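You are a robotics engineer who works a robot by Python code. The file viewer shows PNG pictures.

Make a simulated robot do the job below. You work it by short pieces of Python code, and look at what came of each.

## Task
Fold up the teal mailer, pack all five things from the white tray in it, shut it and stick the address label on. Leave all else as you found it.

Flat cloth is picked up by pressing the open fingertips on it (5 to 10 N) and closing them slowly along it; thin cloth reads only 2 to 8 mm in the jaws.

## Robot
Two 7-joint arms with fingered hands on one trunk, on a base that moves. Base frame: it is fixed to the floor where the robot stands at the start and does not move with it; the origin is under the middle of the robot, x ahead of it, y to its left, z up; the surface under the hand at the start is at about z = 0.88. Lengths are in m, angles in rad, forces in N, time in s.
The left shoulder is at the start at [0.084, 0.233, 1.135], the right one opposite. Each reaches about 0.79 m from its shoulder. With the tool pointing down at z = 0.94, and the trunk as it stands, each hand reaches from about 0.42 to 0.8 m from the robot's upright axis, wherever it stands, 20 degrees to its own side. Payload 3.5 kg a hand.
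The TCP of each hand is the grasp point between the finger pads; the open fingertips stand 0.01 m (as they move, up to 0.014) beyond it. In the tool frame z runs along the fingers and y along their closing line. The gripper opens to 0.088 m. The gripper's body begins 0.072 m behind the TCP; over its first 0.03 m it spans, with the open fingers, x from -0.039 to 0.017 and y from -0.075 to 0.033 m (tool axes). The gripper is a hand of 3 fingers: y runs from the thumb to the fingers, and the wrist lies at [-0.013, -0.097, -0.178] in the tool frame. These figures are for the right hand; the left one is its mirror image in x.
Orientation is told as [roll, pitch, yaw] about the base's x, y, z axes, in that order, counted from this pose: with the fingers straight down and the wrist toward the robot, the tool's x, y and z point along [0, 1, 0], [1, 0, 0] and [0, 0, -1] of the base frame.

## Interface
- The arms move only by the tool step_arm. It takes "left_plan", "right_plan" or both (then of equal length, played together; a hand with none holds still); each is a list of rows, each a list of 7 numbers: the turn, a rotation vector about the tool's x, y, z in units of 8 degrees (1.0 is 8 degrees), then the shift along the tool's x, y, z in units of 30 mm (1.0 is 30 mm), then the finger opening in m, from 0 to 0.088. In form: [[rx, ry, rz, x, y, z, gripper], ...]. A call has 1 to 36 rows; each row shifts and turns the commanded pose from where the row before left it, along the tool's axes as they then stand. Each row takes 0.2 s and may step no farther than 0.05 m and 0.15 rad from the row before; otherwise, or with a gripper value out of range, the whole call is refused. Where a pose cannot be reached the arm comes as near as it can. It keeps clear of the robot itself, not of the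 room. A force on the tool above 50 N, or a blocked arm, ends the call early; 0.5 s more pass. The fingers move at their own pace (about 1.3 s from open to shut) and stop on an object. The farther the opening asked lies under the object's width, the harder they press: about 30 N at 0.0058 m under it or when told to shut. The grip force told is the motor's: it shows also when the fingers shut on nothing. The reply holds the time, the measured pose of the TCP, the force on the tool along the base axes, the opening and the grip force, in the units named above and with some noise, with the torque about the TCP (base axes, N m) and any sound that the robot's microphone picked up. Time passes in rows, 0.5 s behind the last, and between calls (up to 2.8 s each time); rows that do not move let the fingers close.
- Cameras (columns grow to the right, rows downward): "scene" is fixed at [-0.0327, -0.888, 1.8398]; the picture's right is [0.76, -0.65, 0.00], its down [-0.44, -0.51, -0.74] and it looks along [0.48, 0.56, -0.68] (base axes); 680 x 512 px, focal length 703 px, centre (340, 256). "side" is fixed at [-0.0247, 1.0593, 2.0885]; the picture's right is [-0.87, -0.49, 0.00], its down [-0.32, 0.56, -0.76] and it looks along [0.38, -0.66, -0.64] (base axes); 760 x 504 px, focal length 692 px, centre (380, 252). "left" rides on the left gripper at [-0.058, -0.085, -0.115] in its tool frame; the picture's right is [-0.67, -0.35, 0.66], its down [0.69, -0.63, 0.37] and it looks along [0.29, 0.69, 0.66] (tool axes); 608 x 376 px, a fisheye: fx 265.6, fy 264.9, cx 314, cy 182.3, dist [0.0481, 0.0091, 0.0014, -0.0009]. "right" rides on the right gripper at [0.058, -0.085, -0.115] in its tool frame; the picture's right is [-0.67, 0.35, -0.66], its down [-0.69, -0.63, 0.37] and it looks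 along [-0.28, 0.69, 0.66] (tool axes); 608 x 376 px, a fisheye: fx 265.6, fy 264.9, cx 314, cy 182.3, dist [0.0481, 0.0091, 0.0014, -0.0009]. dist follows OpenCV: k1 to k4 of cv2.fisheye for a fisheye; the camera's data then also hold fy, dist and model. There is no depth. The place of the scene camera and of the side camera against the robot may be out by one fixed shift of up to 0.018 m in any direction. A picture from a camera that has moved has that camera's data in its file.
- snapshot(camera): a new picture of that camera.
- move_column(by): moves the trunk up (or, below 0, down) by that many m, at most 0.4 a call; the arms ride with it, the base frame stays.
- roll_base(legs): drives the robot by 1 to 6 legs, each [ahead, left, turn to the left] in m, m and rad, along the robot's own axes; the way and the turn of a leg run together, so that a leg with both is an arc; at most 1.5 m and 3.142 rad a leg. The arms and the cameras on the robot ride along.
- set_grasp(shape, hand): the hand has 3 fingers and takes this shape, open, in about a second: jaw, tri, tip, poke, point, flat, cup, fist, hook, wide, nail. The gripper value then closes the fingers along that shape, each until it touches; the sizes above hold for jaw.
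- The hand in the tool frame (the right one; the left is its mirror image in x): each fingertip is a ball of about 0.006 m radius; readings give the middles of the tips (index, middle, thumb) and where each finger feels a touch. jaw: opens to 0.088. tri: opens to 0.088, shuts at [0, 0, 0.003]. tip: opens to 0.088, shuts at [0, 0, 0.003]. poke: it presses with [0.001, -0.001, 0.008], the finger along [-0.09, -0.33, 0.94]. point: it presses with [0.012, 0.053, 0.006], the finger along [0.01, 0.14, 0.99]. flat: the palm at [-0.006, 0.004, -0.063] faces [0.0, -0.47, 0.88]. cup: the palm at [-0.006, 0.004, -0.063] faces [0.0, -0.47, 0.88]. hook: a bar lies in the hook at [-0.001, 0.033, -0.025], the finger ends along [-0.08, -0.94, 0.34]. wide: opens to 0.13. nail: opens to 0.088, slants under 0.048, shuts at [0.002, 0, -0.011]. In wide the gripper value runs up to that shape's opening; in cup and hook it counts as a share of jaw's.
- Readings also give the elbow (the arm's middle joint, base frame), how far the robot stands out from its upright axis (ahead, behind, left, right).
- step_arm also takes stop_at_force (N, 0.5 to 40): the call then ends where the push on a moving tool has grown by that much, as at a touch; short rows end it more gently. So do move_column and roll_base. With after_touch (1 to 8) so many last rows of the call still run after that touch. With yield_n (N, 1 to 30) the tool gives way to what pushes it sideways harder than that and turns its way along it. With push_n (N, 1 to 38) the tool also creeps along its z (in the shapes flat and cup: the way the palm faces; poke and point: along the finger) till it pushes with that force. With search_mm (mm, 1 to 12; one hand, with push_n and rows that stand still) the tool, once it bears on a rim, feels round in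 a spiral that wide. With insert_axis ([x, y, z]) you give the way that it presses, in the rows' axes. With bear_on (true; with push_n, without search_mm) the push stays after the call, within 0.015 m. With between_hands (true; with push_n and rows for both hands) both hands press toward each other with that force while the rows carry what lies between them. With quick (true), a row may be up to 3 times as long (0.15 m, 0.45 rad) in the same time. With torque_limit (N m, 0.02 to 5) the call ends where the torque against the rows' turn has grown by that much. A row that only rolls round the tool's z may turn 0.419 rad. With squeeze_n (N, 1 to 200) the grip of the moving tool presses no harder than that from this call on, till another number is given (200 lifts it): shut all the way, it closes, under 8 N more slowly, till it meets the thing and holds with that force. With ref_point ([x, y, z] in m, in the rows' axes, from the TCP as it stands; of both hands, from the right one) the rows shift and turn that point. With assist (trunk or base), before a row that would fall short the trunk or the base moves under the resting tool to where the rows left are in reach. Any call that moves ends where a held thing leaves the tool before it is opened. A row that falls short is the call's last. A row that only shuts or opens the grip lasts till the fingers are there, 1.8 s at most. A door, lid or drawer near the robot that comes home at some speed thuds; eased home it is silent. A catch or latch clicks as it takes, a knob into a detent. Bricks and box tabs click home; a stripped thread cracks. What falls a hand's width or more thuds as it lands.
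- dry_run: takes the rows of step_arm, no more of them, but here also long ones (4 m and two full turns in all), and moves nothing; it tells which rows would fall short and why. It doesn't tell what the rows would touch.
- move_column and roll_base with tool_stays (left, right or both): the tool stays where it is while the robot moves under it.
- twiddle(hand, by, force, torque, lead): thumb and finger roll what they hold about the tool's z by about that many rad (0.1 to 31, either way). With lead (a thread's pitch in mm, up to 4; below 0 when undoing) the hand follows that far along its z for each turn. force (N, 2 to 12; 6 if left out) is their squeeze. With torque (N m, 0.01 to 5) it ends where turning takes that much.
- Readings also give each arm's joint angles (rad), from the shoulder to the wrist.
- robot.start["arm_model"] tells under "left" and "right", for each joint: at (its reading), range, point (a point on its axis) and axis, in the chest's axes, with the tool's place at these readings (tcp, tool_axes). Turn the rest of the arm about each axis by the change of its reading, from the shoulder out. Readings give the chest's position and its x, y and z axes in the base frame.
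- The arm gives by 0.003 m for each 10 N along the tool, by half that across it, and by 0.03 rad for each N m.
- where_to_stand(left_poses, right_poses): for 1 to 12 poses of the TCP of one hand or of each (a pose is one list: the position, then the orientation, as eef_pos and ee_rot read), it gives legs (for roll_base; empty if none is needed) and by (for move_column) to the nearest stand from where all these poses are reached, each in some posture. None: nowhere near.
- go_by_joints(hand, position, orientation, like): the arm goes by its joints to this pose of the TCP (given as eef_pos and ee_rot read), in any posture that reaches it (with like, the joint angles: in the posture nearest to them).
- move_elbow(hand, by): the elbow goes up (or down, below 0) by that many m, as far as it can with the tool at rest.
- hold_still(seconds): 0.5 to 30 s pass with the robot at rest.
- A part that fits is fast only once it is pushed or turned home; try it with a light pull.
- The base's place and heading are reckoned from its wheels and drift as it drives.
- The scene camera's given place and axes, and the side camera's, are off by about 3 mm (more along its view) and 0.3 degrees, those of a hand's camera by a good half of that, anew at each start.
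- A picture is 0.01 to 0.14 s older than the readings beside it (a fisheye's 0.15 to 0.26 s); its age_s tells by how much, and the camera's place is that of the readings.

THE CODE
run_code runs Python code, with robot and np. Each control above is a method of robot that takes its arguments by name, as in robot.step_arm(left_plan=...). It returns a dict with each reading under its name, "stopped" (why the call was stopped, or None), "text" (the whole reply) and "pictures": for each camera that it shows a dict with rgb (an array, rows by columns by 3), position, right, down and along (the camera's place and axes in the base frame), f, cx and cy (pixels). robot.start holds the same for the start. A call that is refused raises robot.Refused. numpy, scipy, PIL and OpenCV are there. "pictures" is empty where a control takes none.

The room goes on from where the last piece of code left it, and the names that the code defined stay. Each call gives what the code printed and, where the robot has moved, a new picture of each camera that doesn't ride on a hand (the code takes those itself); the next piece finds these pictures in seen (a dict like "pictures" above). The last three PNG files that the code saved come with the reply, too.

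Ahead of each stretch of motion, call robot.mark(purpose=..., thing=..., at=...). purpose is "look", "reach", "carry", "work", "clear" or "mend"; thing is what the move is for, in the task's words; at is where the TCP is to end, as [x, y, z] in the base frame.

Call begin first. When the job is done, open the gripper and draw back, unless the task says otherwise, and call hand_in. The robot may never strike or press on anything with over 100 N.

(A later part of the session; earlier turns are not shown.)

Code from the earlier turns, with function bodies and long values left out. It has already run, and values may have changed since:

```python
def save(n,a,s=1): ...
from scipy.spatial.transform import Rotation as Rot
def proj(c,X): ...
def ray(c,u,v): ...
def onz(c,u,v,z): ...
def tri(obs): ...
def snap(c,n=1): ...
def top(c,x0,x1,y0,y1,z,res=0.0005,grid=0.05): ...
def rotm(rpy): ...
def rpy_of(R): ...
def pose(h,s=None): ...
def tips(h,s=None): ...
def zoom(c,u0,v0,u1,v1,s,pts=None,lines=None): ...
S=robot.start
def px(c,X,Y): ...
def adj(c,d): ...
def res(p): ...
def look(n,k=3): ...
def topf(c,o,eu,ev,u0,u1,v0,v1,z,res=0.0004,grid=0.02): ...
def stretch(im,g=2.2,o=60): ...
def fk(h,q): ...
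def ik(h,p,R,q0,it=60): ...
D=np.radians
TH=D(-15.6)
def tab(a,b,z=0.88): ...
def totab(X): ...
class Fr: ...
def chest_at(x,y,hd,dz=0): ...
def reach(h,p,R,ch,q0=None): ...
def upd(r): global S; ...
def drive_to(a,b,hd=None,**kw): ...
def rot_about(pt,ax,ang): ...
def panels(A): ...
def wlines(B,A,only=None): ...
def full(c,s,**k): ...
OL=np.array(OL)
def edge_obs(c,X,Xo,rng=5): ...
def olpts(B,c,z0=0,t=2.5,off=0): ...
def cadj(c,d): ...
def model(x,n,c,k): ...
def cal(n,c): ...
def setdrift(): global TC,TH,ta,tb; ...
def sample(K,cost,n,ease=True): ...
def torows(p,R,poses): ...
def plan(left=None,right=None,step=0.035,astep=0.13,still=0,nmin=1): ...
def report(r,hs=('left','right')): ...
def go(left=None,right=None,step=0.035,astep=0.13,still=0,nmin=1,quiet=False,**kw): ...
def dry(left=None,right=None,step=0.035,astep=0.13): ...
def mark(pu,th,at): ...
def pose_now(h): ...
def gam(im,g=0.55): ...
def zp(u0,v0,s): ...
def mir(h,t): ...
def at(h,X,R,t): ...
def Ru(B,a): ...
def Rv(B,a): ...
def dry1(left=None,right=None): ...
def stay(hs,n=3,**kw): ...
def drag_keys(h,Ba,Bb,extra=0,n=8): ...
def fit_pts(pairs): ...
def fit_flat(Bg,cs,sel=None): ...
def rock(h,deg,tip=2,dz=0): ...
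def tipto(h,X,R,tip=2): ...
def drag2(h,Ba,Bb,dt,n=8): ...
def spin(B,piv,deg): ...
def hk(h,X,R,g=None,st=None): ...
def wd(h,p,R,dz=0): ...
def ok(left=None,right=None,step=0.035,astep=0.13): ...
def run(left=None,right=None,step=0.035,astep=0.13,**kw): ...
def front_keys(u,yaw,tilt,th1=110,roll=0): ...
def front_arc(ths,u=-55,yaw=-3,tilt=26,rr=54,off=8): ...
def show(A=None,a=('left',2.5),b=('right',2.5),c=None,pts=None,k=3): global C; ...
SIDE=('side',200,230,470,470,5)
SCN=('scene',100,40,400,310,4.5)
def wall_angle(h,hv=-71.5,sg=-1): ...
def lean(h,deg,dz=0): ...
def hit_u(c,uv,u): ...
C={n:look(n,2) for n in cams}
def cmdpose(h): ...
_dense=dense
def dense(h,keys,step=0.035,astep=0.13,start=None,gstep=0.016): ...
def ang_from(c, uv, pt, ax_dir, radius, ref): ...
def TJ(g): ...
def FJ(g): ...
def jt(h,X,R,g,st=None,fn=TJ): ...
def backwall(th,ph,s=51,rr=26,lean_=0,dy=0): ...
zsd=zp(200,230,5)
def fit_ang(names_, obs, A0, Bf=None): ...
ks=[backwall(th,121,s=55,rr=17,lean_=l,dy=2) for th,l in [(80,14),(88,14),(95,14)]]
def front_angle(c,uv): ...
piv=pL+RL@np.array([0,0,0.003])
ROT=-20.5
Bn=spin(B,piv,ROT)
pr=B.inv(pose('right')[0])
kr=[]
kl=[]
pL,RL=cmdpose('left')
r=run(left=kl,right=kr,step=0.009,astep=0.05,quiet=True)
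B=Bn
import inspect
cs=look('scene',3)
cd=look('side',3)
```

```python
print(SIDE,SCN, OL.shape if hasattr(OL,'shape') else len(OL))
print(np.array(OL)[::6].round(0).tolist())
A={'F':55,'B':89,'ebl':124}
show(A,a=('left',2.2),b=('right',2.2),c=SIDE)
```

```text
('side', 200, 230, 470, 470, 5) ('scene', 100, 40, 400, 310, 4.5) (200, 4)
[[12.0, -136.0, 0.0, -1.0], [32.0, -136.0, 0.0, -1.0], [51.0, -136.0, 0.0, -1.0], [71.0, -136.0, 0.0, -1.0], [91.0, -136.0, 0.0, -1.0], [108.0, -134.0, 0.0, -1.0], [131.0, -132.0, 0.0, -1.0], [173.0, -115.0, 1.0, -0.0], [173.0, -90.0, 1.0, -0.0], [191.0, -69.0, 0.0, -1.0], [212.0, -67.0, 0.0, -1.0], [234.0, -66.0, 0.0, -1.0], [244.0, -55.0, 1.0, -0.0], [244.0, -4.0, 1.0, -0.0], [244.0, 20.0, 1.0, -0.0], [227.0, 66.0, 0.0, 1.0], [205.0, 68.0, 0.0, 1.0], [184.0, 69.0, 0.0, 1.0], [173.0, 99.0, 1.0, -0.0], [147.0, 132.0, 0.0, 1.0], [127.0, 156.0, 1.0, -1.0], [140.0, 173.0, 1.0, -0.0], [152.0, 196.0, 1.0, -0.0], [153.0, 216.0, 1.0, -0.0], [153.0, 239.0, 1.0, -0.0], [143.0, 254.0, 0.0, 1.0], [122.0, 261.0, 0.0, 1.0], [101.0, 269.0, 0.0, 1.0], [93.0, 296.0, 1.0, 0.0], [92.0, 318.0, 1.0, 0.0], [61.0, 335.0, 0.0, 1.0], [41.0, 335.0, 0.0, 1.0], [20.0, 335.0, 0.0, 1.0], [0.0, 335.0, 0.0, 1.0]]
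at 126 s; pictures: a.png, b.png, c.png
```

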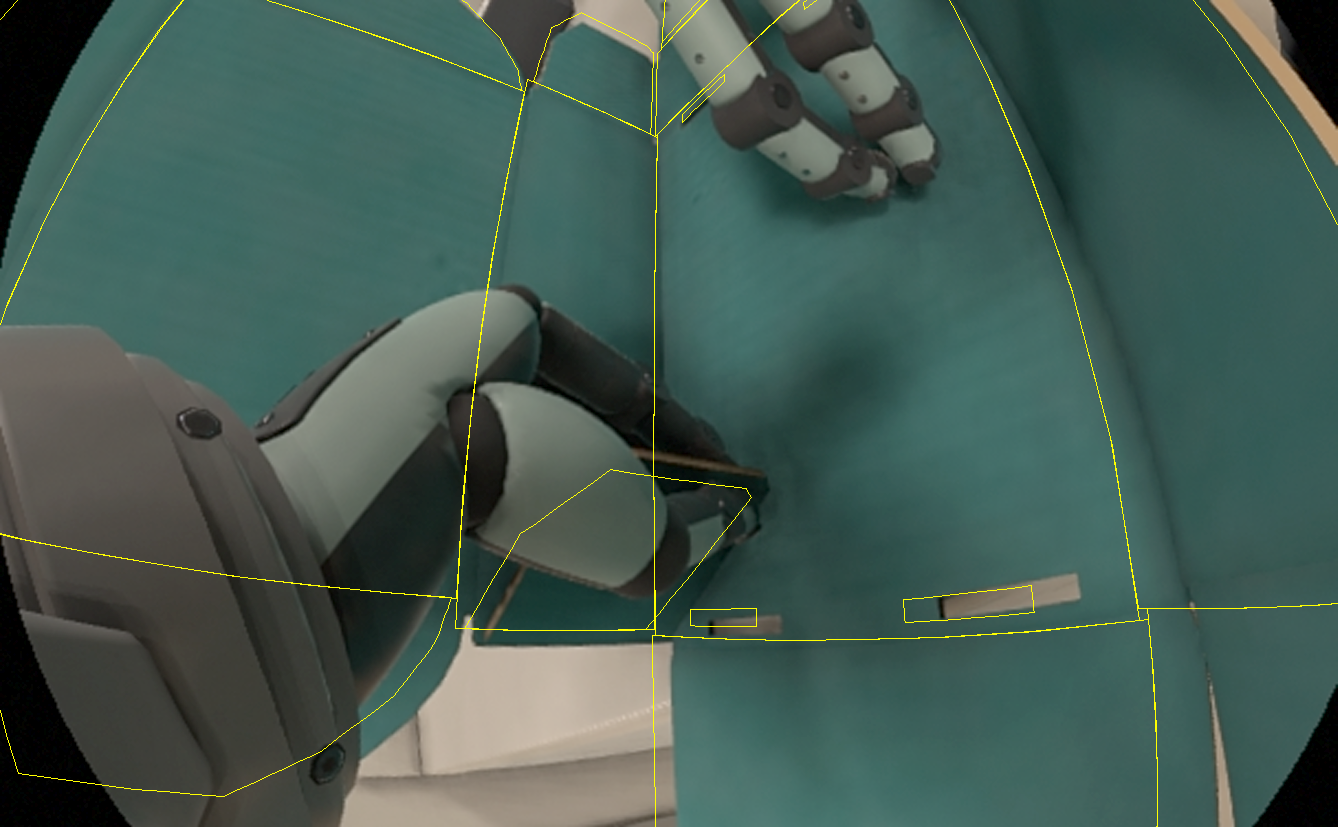

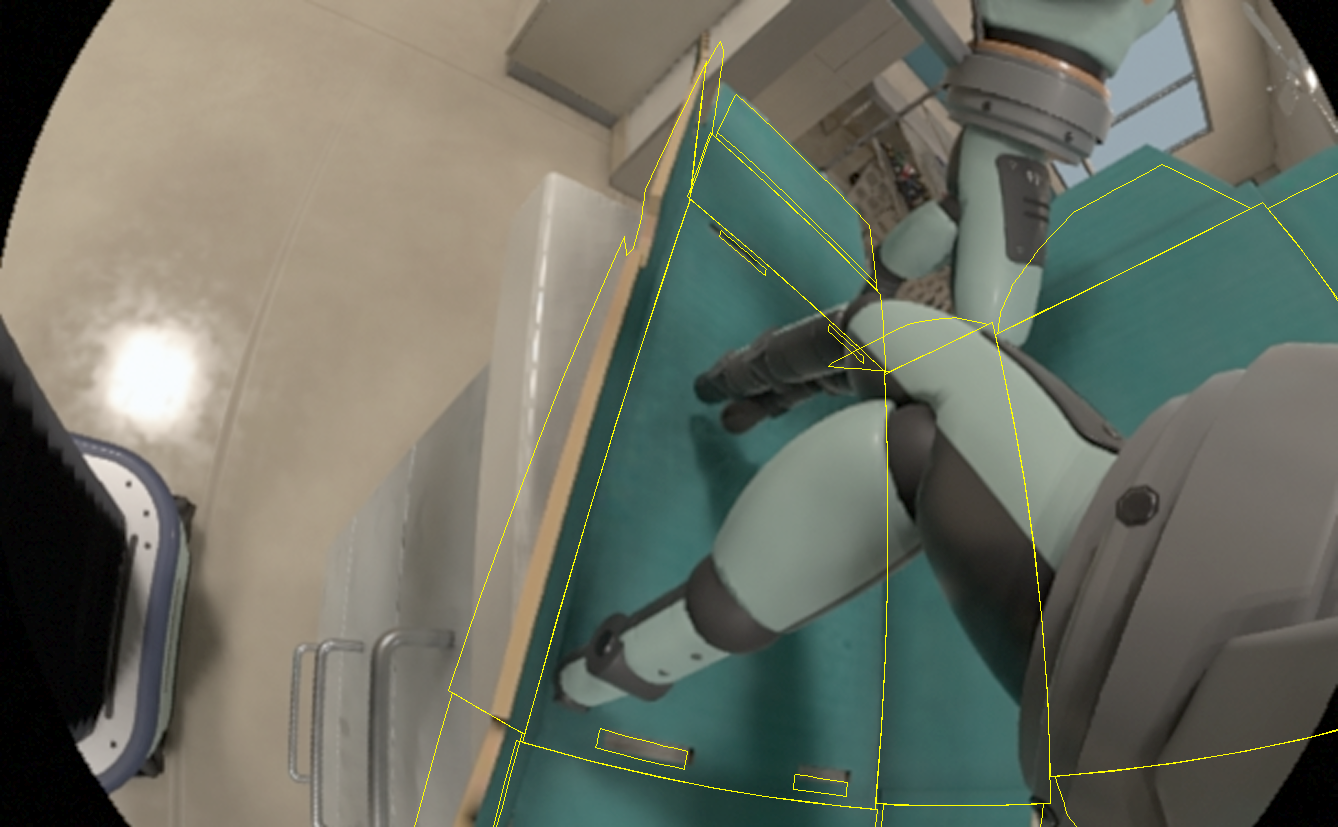

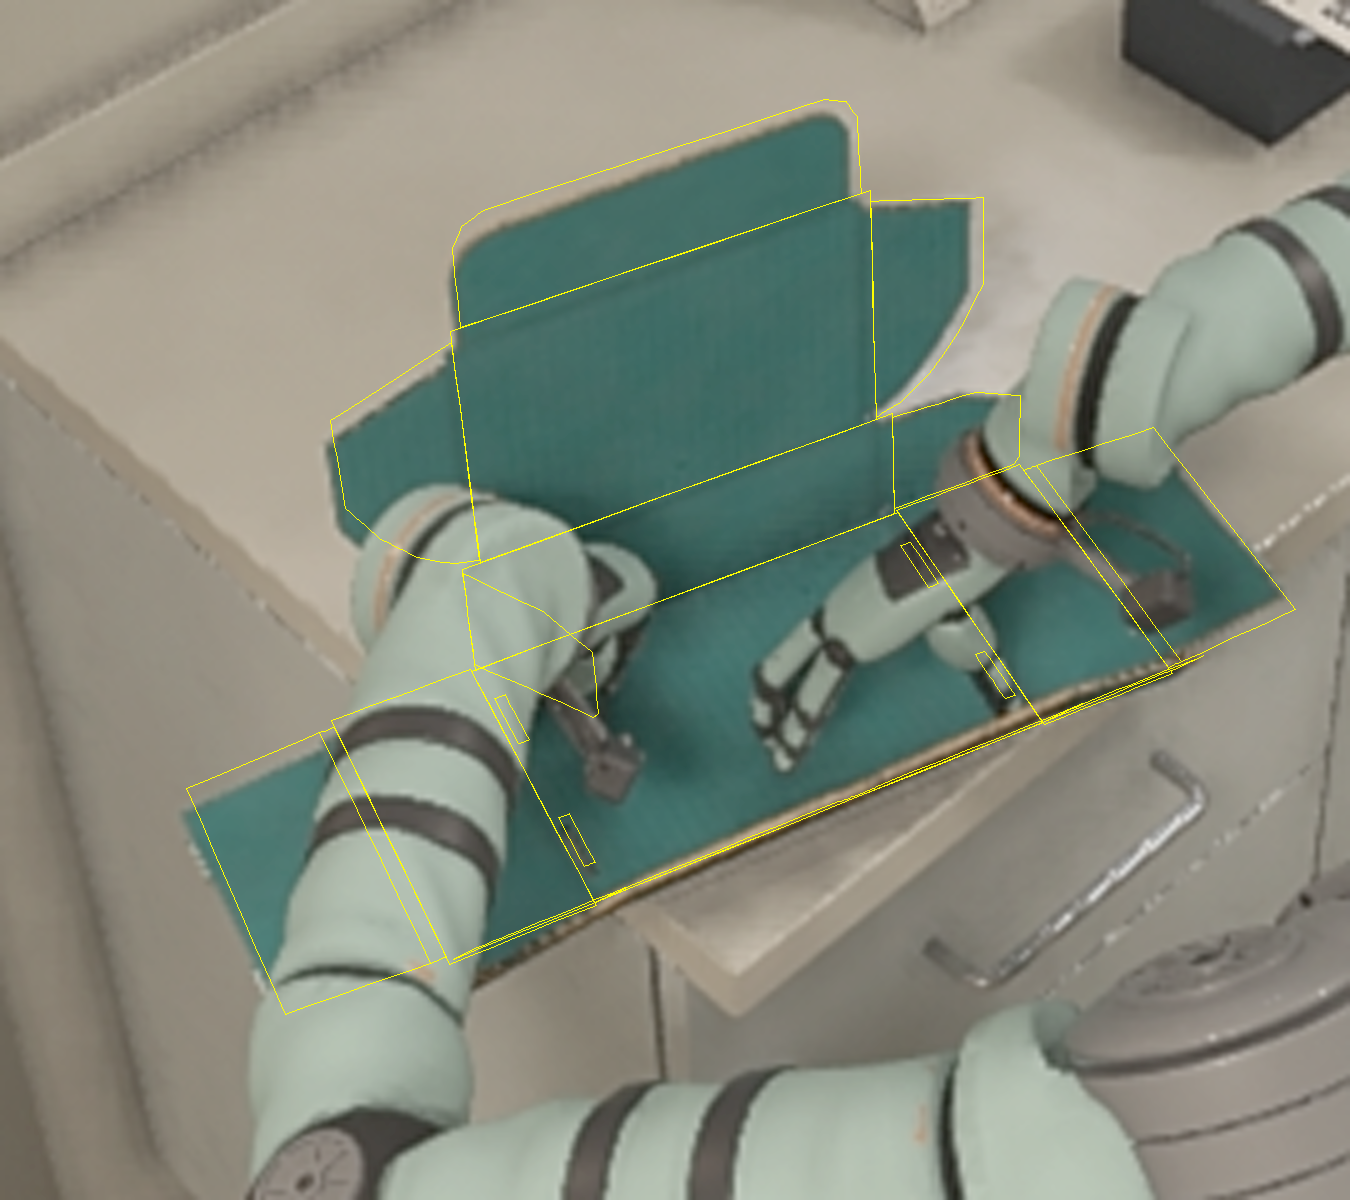

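```python
z22=zp(0,0,2.2)
prs=[((-102,37.5),onz(C['left'],*z22(745,625),0.882)),((-102,-37.5),onz(C['left'],*z22(1010,597),0.882)),
     ((102,-37.5),onz(C['right'],*z22(648,748),0.882)),((102,37.5),onz(C['right'],*z22(825,777),0.882))]
for a_,X in prs: print(a_,B.inv(X).round(1))
Bn,e=fit_pts(prs); print(e,totab(Bn.o),np.degrees(Bn.hd-TH))
B=Bn
print(front_angle(C['right'],z22(540,600)),front_angle(C['right'],z22(505,705)),front_angle(C['left'],z22(1280,60)))
report(S)
A={'F':70,'B':89,'ebl':124}
show(A,a=('left',2.2),b=('right',2.2),c=SIDE)
```

```text
(-102, 37.5) [-104.2   28.6    2. ]
(-102, -37.5) [-101.2  -47.1    2. ]
(102, -37.5) [101.1 -35.5   2. ]
(102, 37.5) [98.8 40.3  2. ]
0.0012927702333309365 [0.1008 0.0999 0.88  ] -14.838391176691372
(np.float64(0.24512546430989193), np.float64(61.75)) (np.float64(1.7267374009717136), np.float64(60.75)) (np.float64(2.718517352894738), np.float64(59.25))
left tcp [-72.4  31.2  16.6] yaw -59.8 tilt -0.1 roll 13.6 F [-0.6 -0.9  4.9] g 0.0021 30.1 tips [[-66.5, 31.1, 13.9], [-73.9, 40.6, 16.6], [-75.8, 26.8, 15.6]]
right tcp [ 39.6 -57.   18.3] yaw 73.0 tilt -0.2 roll 0.2 F [0.6 0.8 1.2] g 0.0779 0.0 tips [[-8.9, -47.5, 15.8], [-6.1, -33.6, 15.6], [86.0, -71.4, 18.5]]
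  | left_touch: [[-0.0045, 0.0025, 0.0019], [0.008, 0.0002, 0.0023], [-0.0025, -0.0008, 0.0016]]
  | right_touch: [-, -, [0.0041, -0.0551, 0.0045]]
  | left joints allow a turn about the tool's z of: [3.491, -1.92]
  | right joints allow a turn about the tool's z of: [1.396, -2.793]
at 126 s; pictures: a.png, b.png, c.png
```

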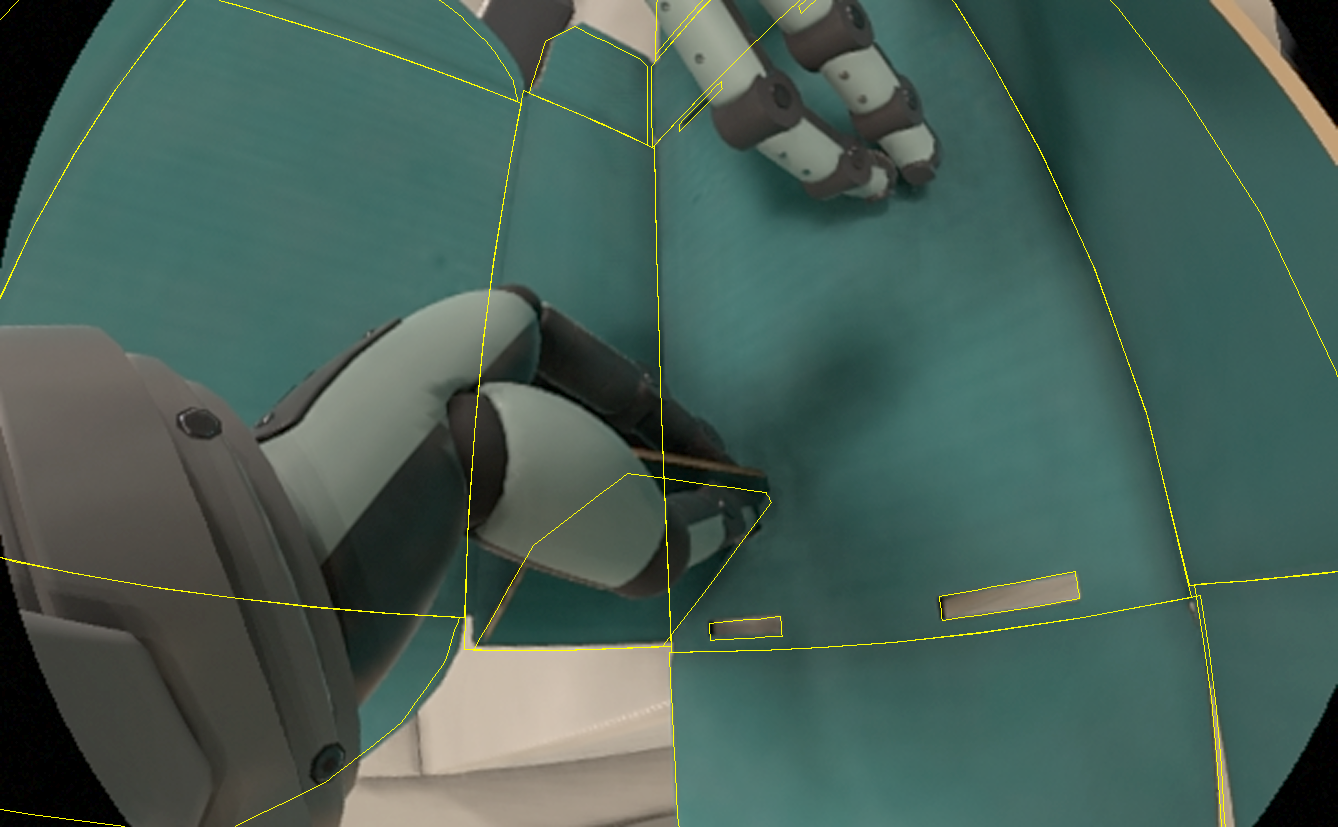

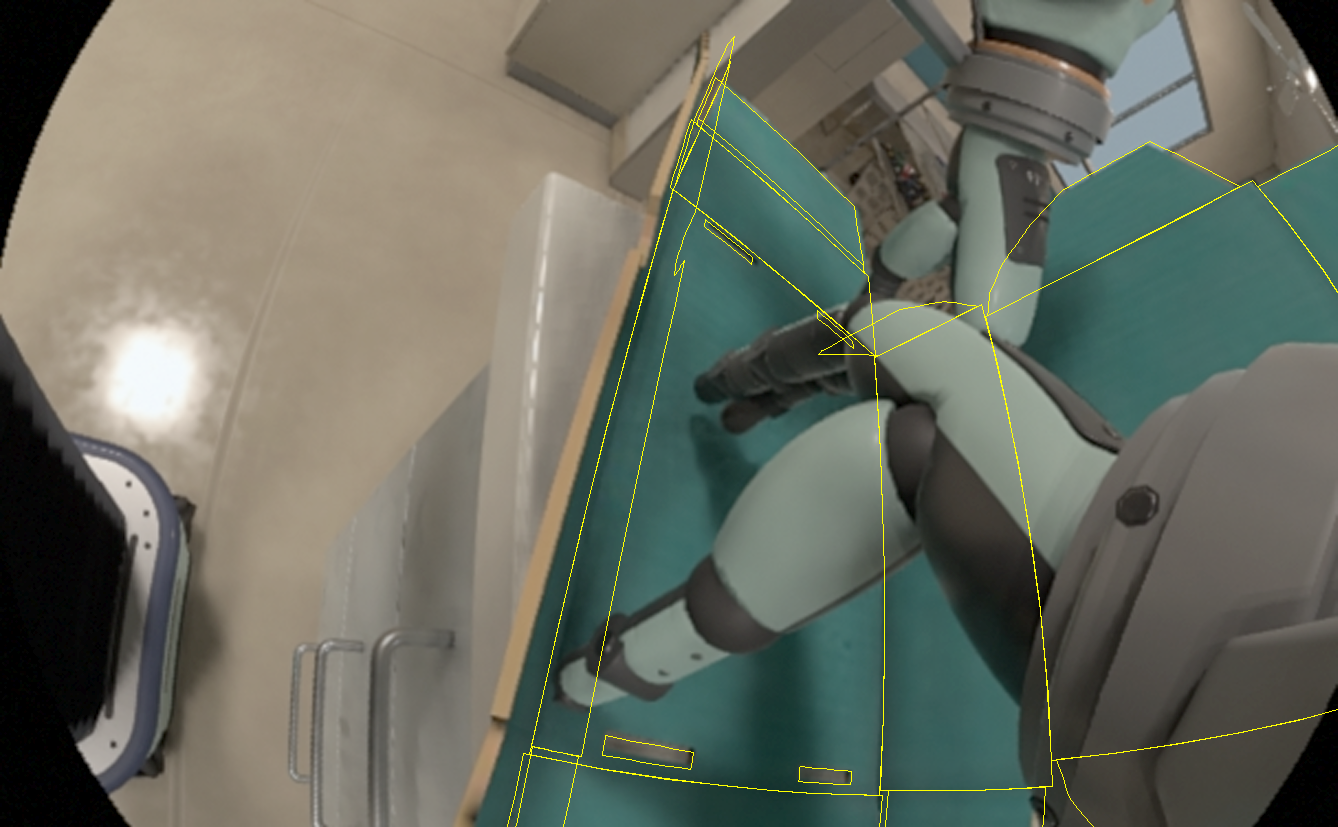

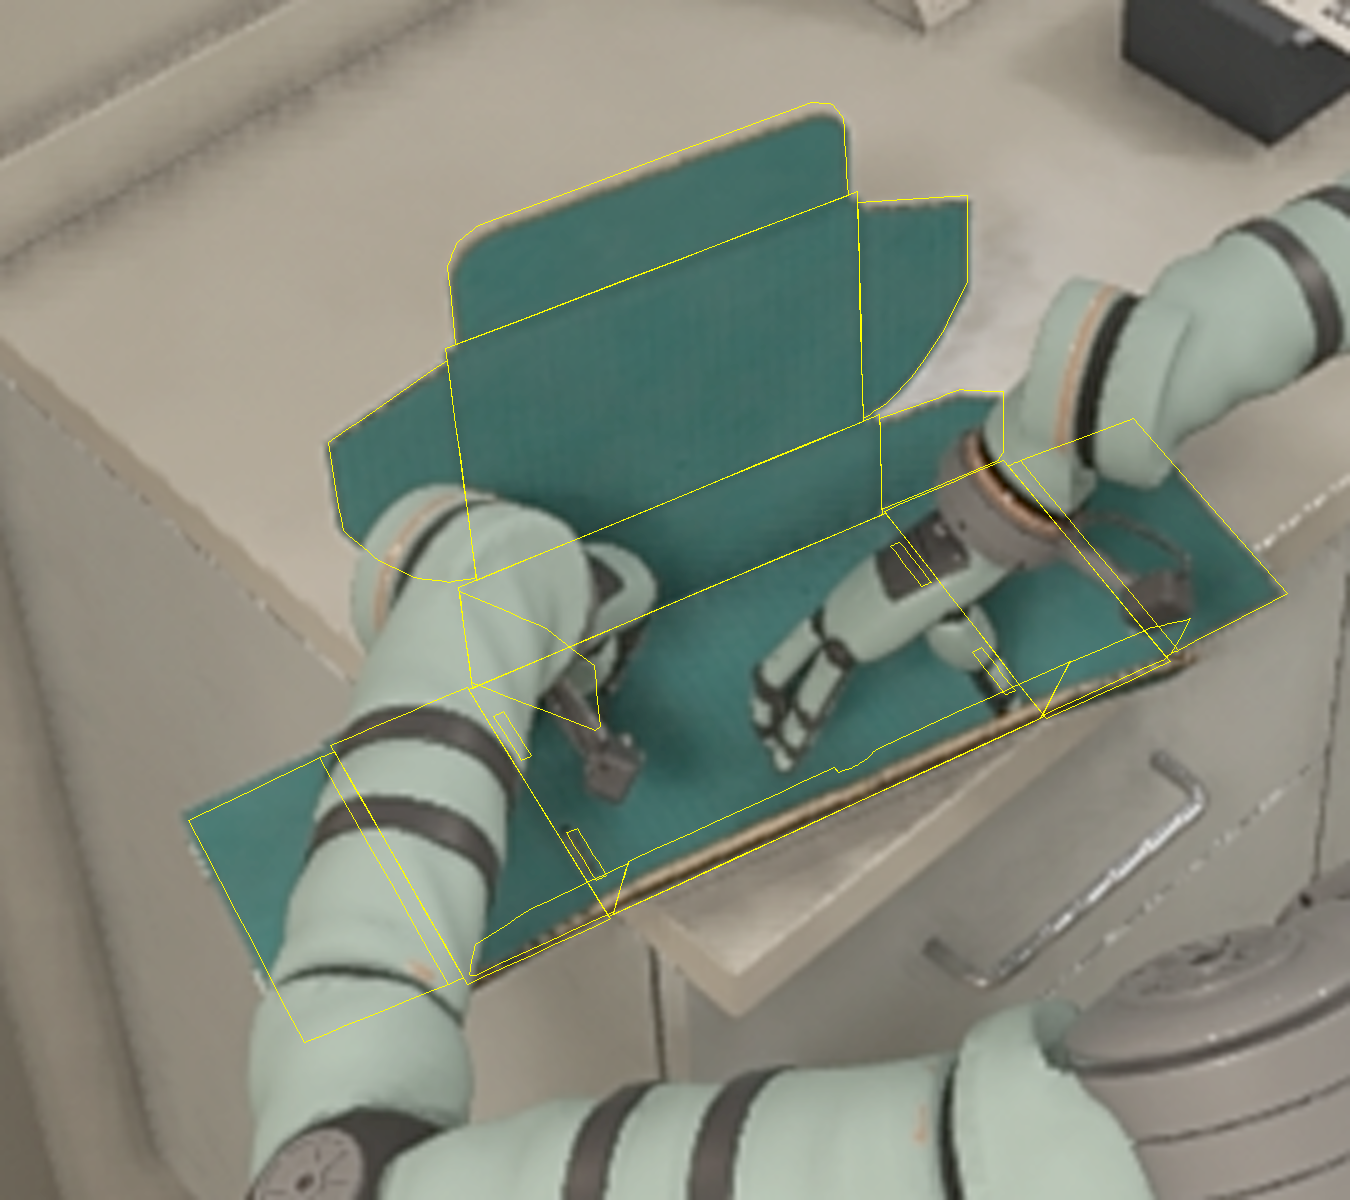

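```python
mark('work','teal mailer (hold it down by the left back ear)',pose('left')[0])
r=stay(['left'],4,push_n=13,bear_on=True)
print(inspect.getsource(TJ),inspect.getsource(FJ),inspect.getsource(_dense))
MID=lambda g:np.array([-0.009,0.0505,0.0025])
ks=[(B.p(42,-45,24),B.R(73),0.088),(B.p(52,-50,70),B.R(70),0.088),jt('right',B.p(25,-70,92),B.R(64),0.088,fn=MID)]
mark('clear','teal mailer (front wall)',ks[-1][0])
r=run(right=ks)
report(S,['left'])
show({'F':70,'B':90,'ebl':128},a=('left',2.2),b=('right',2.2),c=SIDE)
```

```text
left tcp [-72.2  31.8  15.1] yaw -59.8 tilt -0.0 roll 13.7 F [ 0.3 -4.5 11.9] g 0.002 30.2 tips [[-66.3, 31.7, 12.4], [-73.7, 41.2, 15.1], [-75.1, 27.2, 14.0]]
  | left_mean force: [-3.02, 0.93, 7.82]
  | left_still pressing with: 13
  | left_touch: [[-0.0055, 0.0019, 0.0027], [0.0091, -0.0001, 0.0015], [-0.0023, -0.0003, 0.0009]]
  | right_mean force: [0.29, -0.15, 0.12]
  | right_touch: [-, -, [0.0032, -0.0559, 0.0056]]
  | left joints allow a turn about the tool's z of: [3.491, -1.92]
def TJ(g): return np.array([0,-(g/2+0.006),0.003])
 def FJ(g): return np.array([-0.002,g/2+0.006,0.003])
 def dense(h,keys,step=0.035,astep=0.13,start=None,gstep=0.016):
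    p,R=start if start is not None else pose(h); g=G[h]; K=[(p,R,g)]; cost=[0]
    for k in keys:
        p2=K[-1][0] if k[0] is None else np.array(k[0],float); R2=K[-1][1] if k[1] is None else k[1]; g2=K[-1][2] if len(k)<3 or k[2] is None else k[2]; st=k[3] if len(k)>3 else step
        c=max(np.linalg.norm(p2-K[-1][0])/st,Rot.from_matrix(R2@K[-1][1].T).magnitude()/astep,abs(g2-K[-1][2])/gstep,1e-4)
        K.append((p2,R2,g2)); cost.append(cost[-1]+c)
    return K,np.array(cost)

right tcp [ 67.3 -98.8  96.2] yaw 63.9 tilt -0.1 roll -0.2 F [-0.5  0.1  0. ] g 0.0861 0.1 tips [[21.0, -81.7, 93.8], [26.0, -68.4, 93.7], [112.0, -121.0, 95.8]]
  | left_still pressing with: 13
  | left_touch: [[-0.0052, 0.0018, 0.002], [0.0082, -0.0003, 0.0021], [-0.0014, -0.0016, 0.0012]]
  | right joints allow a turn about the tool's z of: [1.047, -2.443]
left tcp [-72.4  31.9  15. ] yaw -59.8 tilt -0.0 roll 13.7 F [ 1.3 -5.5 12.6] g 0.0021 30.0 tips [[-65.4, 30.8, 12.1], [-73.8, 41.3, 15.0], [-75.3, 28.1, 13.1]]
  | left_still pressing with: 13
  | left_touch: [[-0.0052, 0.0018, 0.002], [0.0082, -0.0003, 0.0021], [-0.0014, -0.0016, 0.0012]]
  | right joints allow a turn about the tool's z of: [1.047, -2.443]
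at 129 s; pictures: scene, side, a.png, b.png, c.png
```

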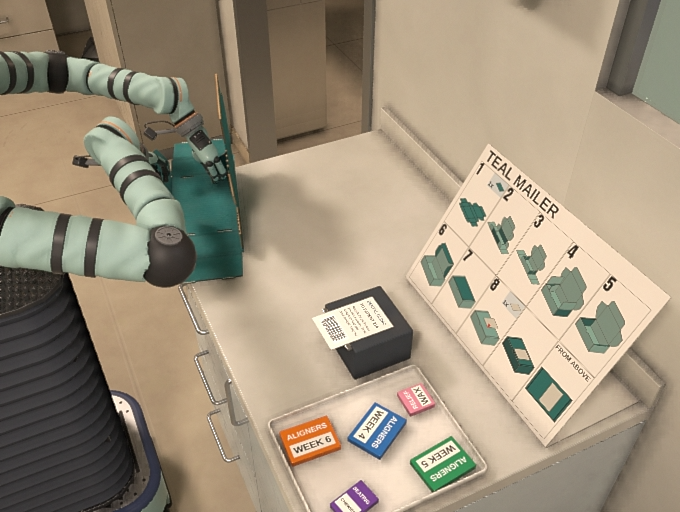

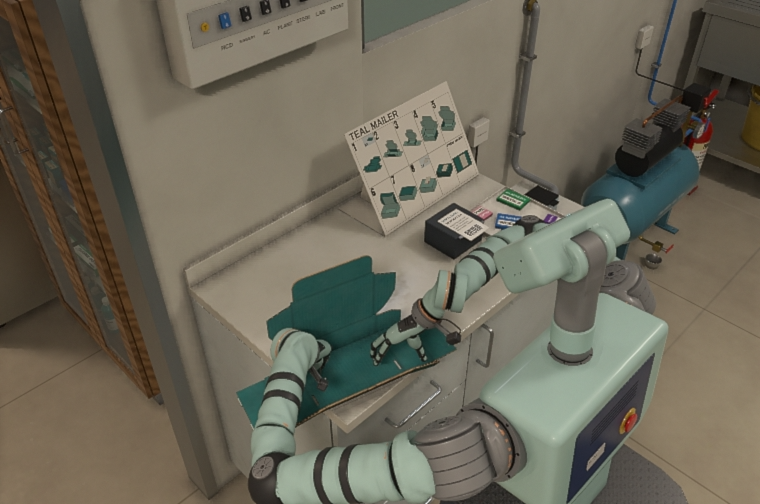

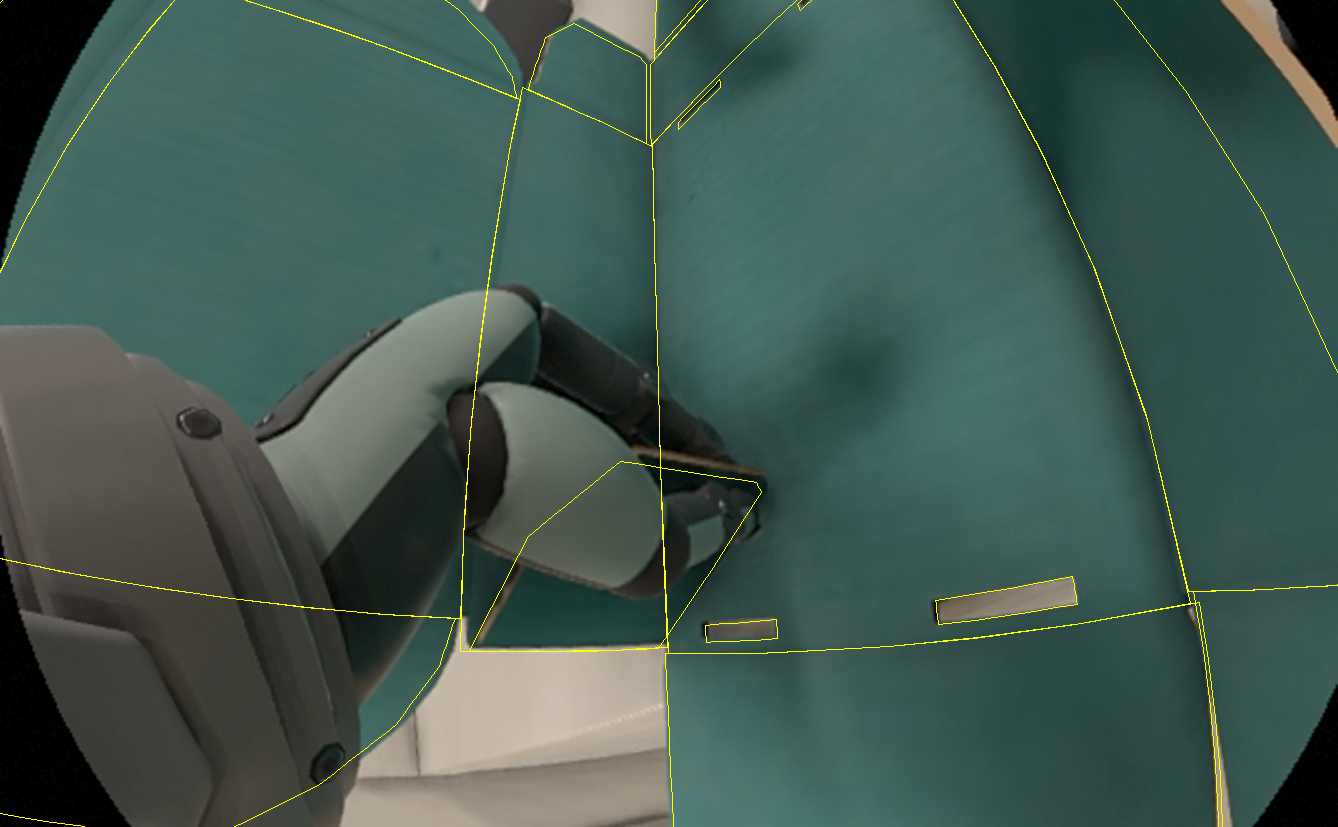

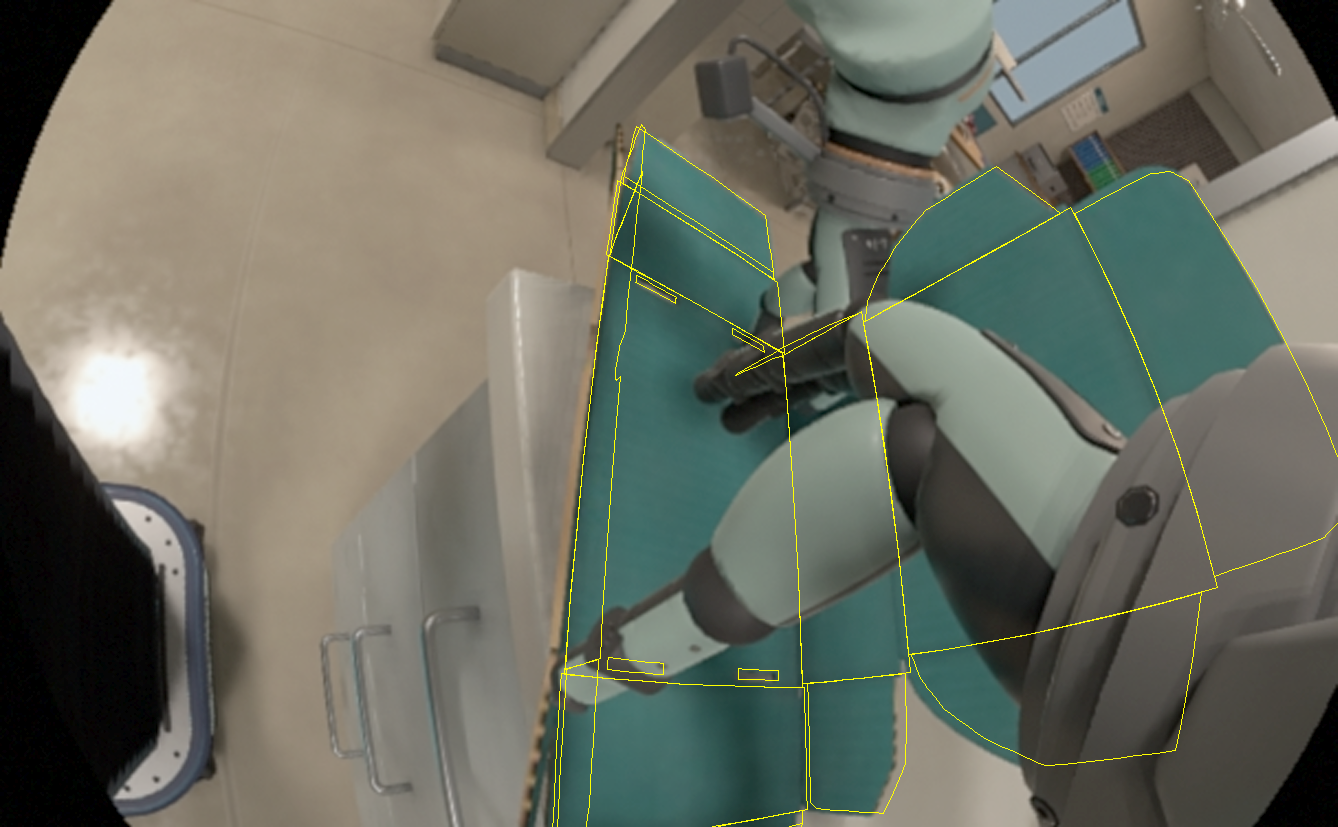

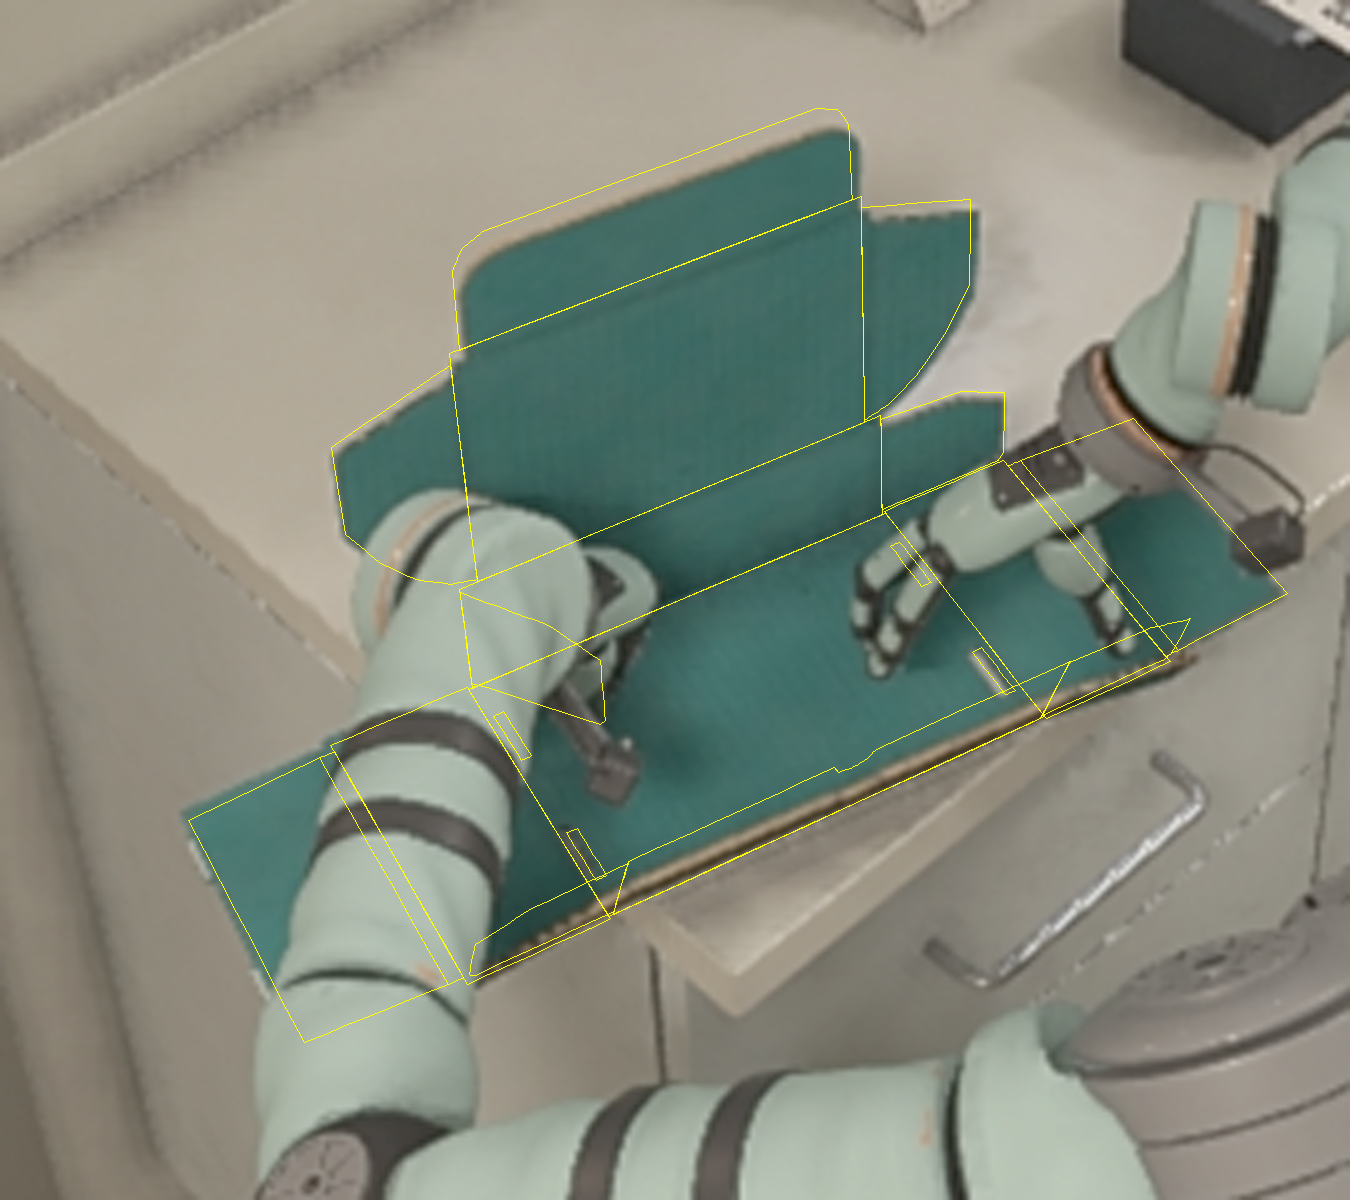

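```python
print(front_angle(C['right'],z22(575,480)),front_angle(C['left'],z22(1280,60)))
def farc(h,ths,u,R,g=0.088,rr=54,off=8,fn=MID,st=None):
    return [jt(h,B.p(u,-71.5-rr*np.cos(D(t))-off*np.sin(D(t)),2+rr*np.sin(D(t))-off*np.cos(D(t))),R,g,st,fn=fn) for t in ths]
Rr=B.R(64)
ks=[jt('right',B.p(34,-112,84),Rr,0.088,fn=MID),jt('right',B.p(38,-122,66),Rr,0.088,fn=MID),jt('right',B.p(40,-118,48),Rr,0.088,fn=MID),jt('right',B.p(40,-95,49),Rr,0.088,0.02,fn=MID)]+farc('right',[90,105,118],40,Rr,st=0.02)+farc('right',[127,133],40,Rr,st=0.008)
mark('mend','teal mailer (front wall: fold it past upright again)',ks[-1][0])
r=run(right=ks,still=2)
show({'F':135,'B':92,'ebl':128},a=('left',2.2),b=('right',2.2),c=SIDE)
```

```text
(np.float64(1.4799620907202855), np.float64(60.25)) (np.float64(3.9115775690295855), np.float64(-20.0))
right tcp [ 80.6 -71.5  46.3] yaw 64.1 tilt 0.2 roll -0.1 F [ 0.5 -2.9  2. ] g 0.0861 0.0 tips [[34.3, -54.5, 44.1], [40.1, -41.9, 43.4], [125.4, -93.6, 45.7]]
  | left_mean force: [-1.16, 0.22, 12.3]
  | left_still pressing with: 13
  | left_touch: [[-0.0051, 0.0019, 0.0018], [0.0087, -0.0001, 0.0017], [-0.001, -0.001, 0.0017]]
  | right_mean force: [-2.81, 1.15, 1.32]
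  | right_touch: [-, [-0.0122, 0.0522, 0.0104], -]
  | right joints allow a turn about the tool's z of: [1.047, -4.887]
at 131 s; pictures: scene, side, a.png, b.png, c.png
```

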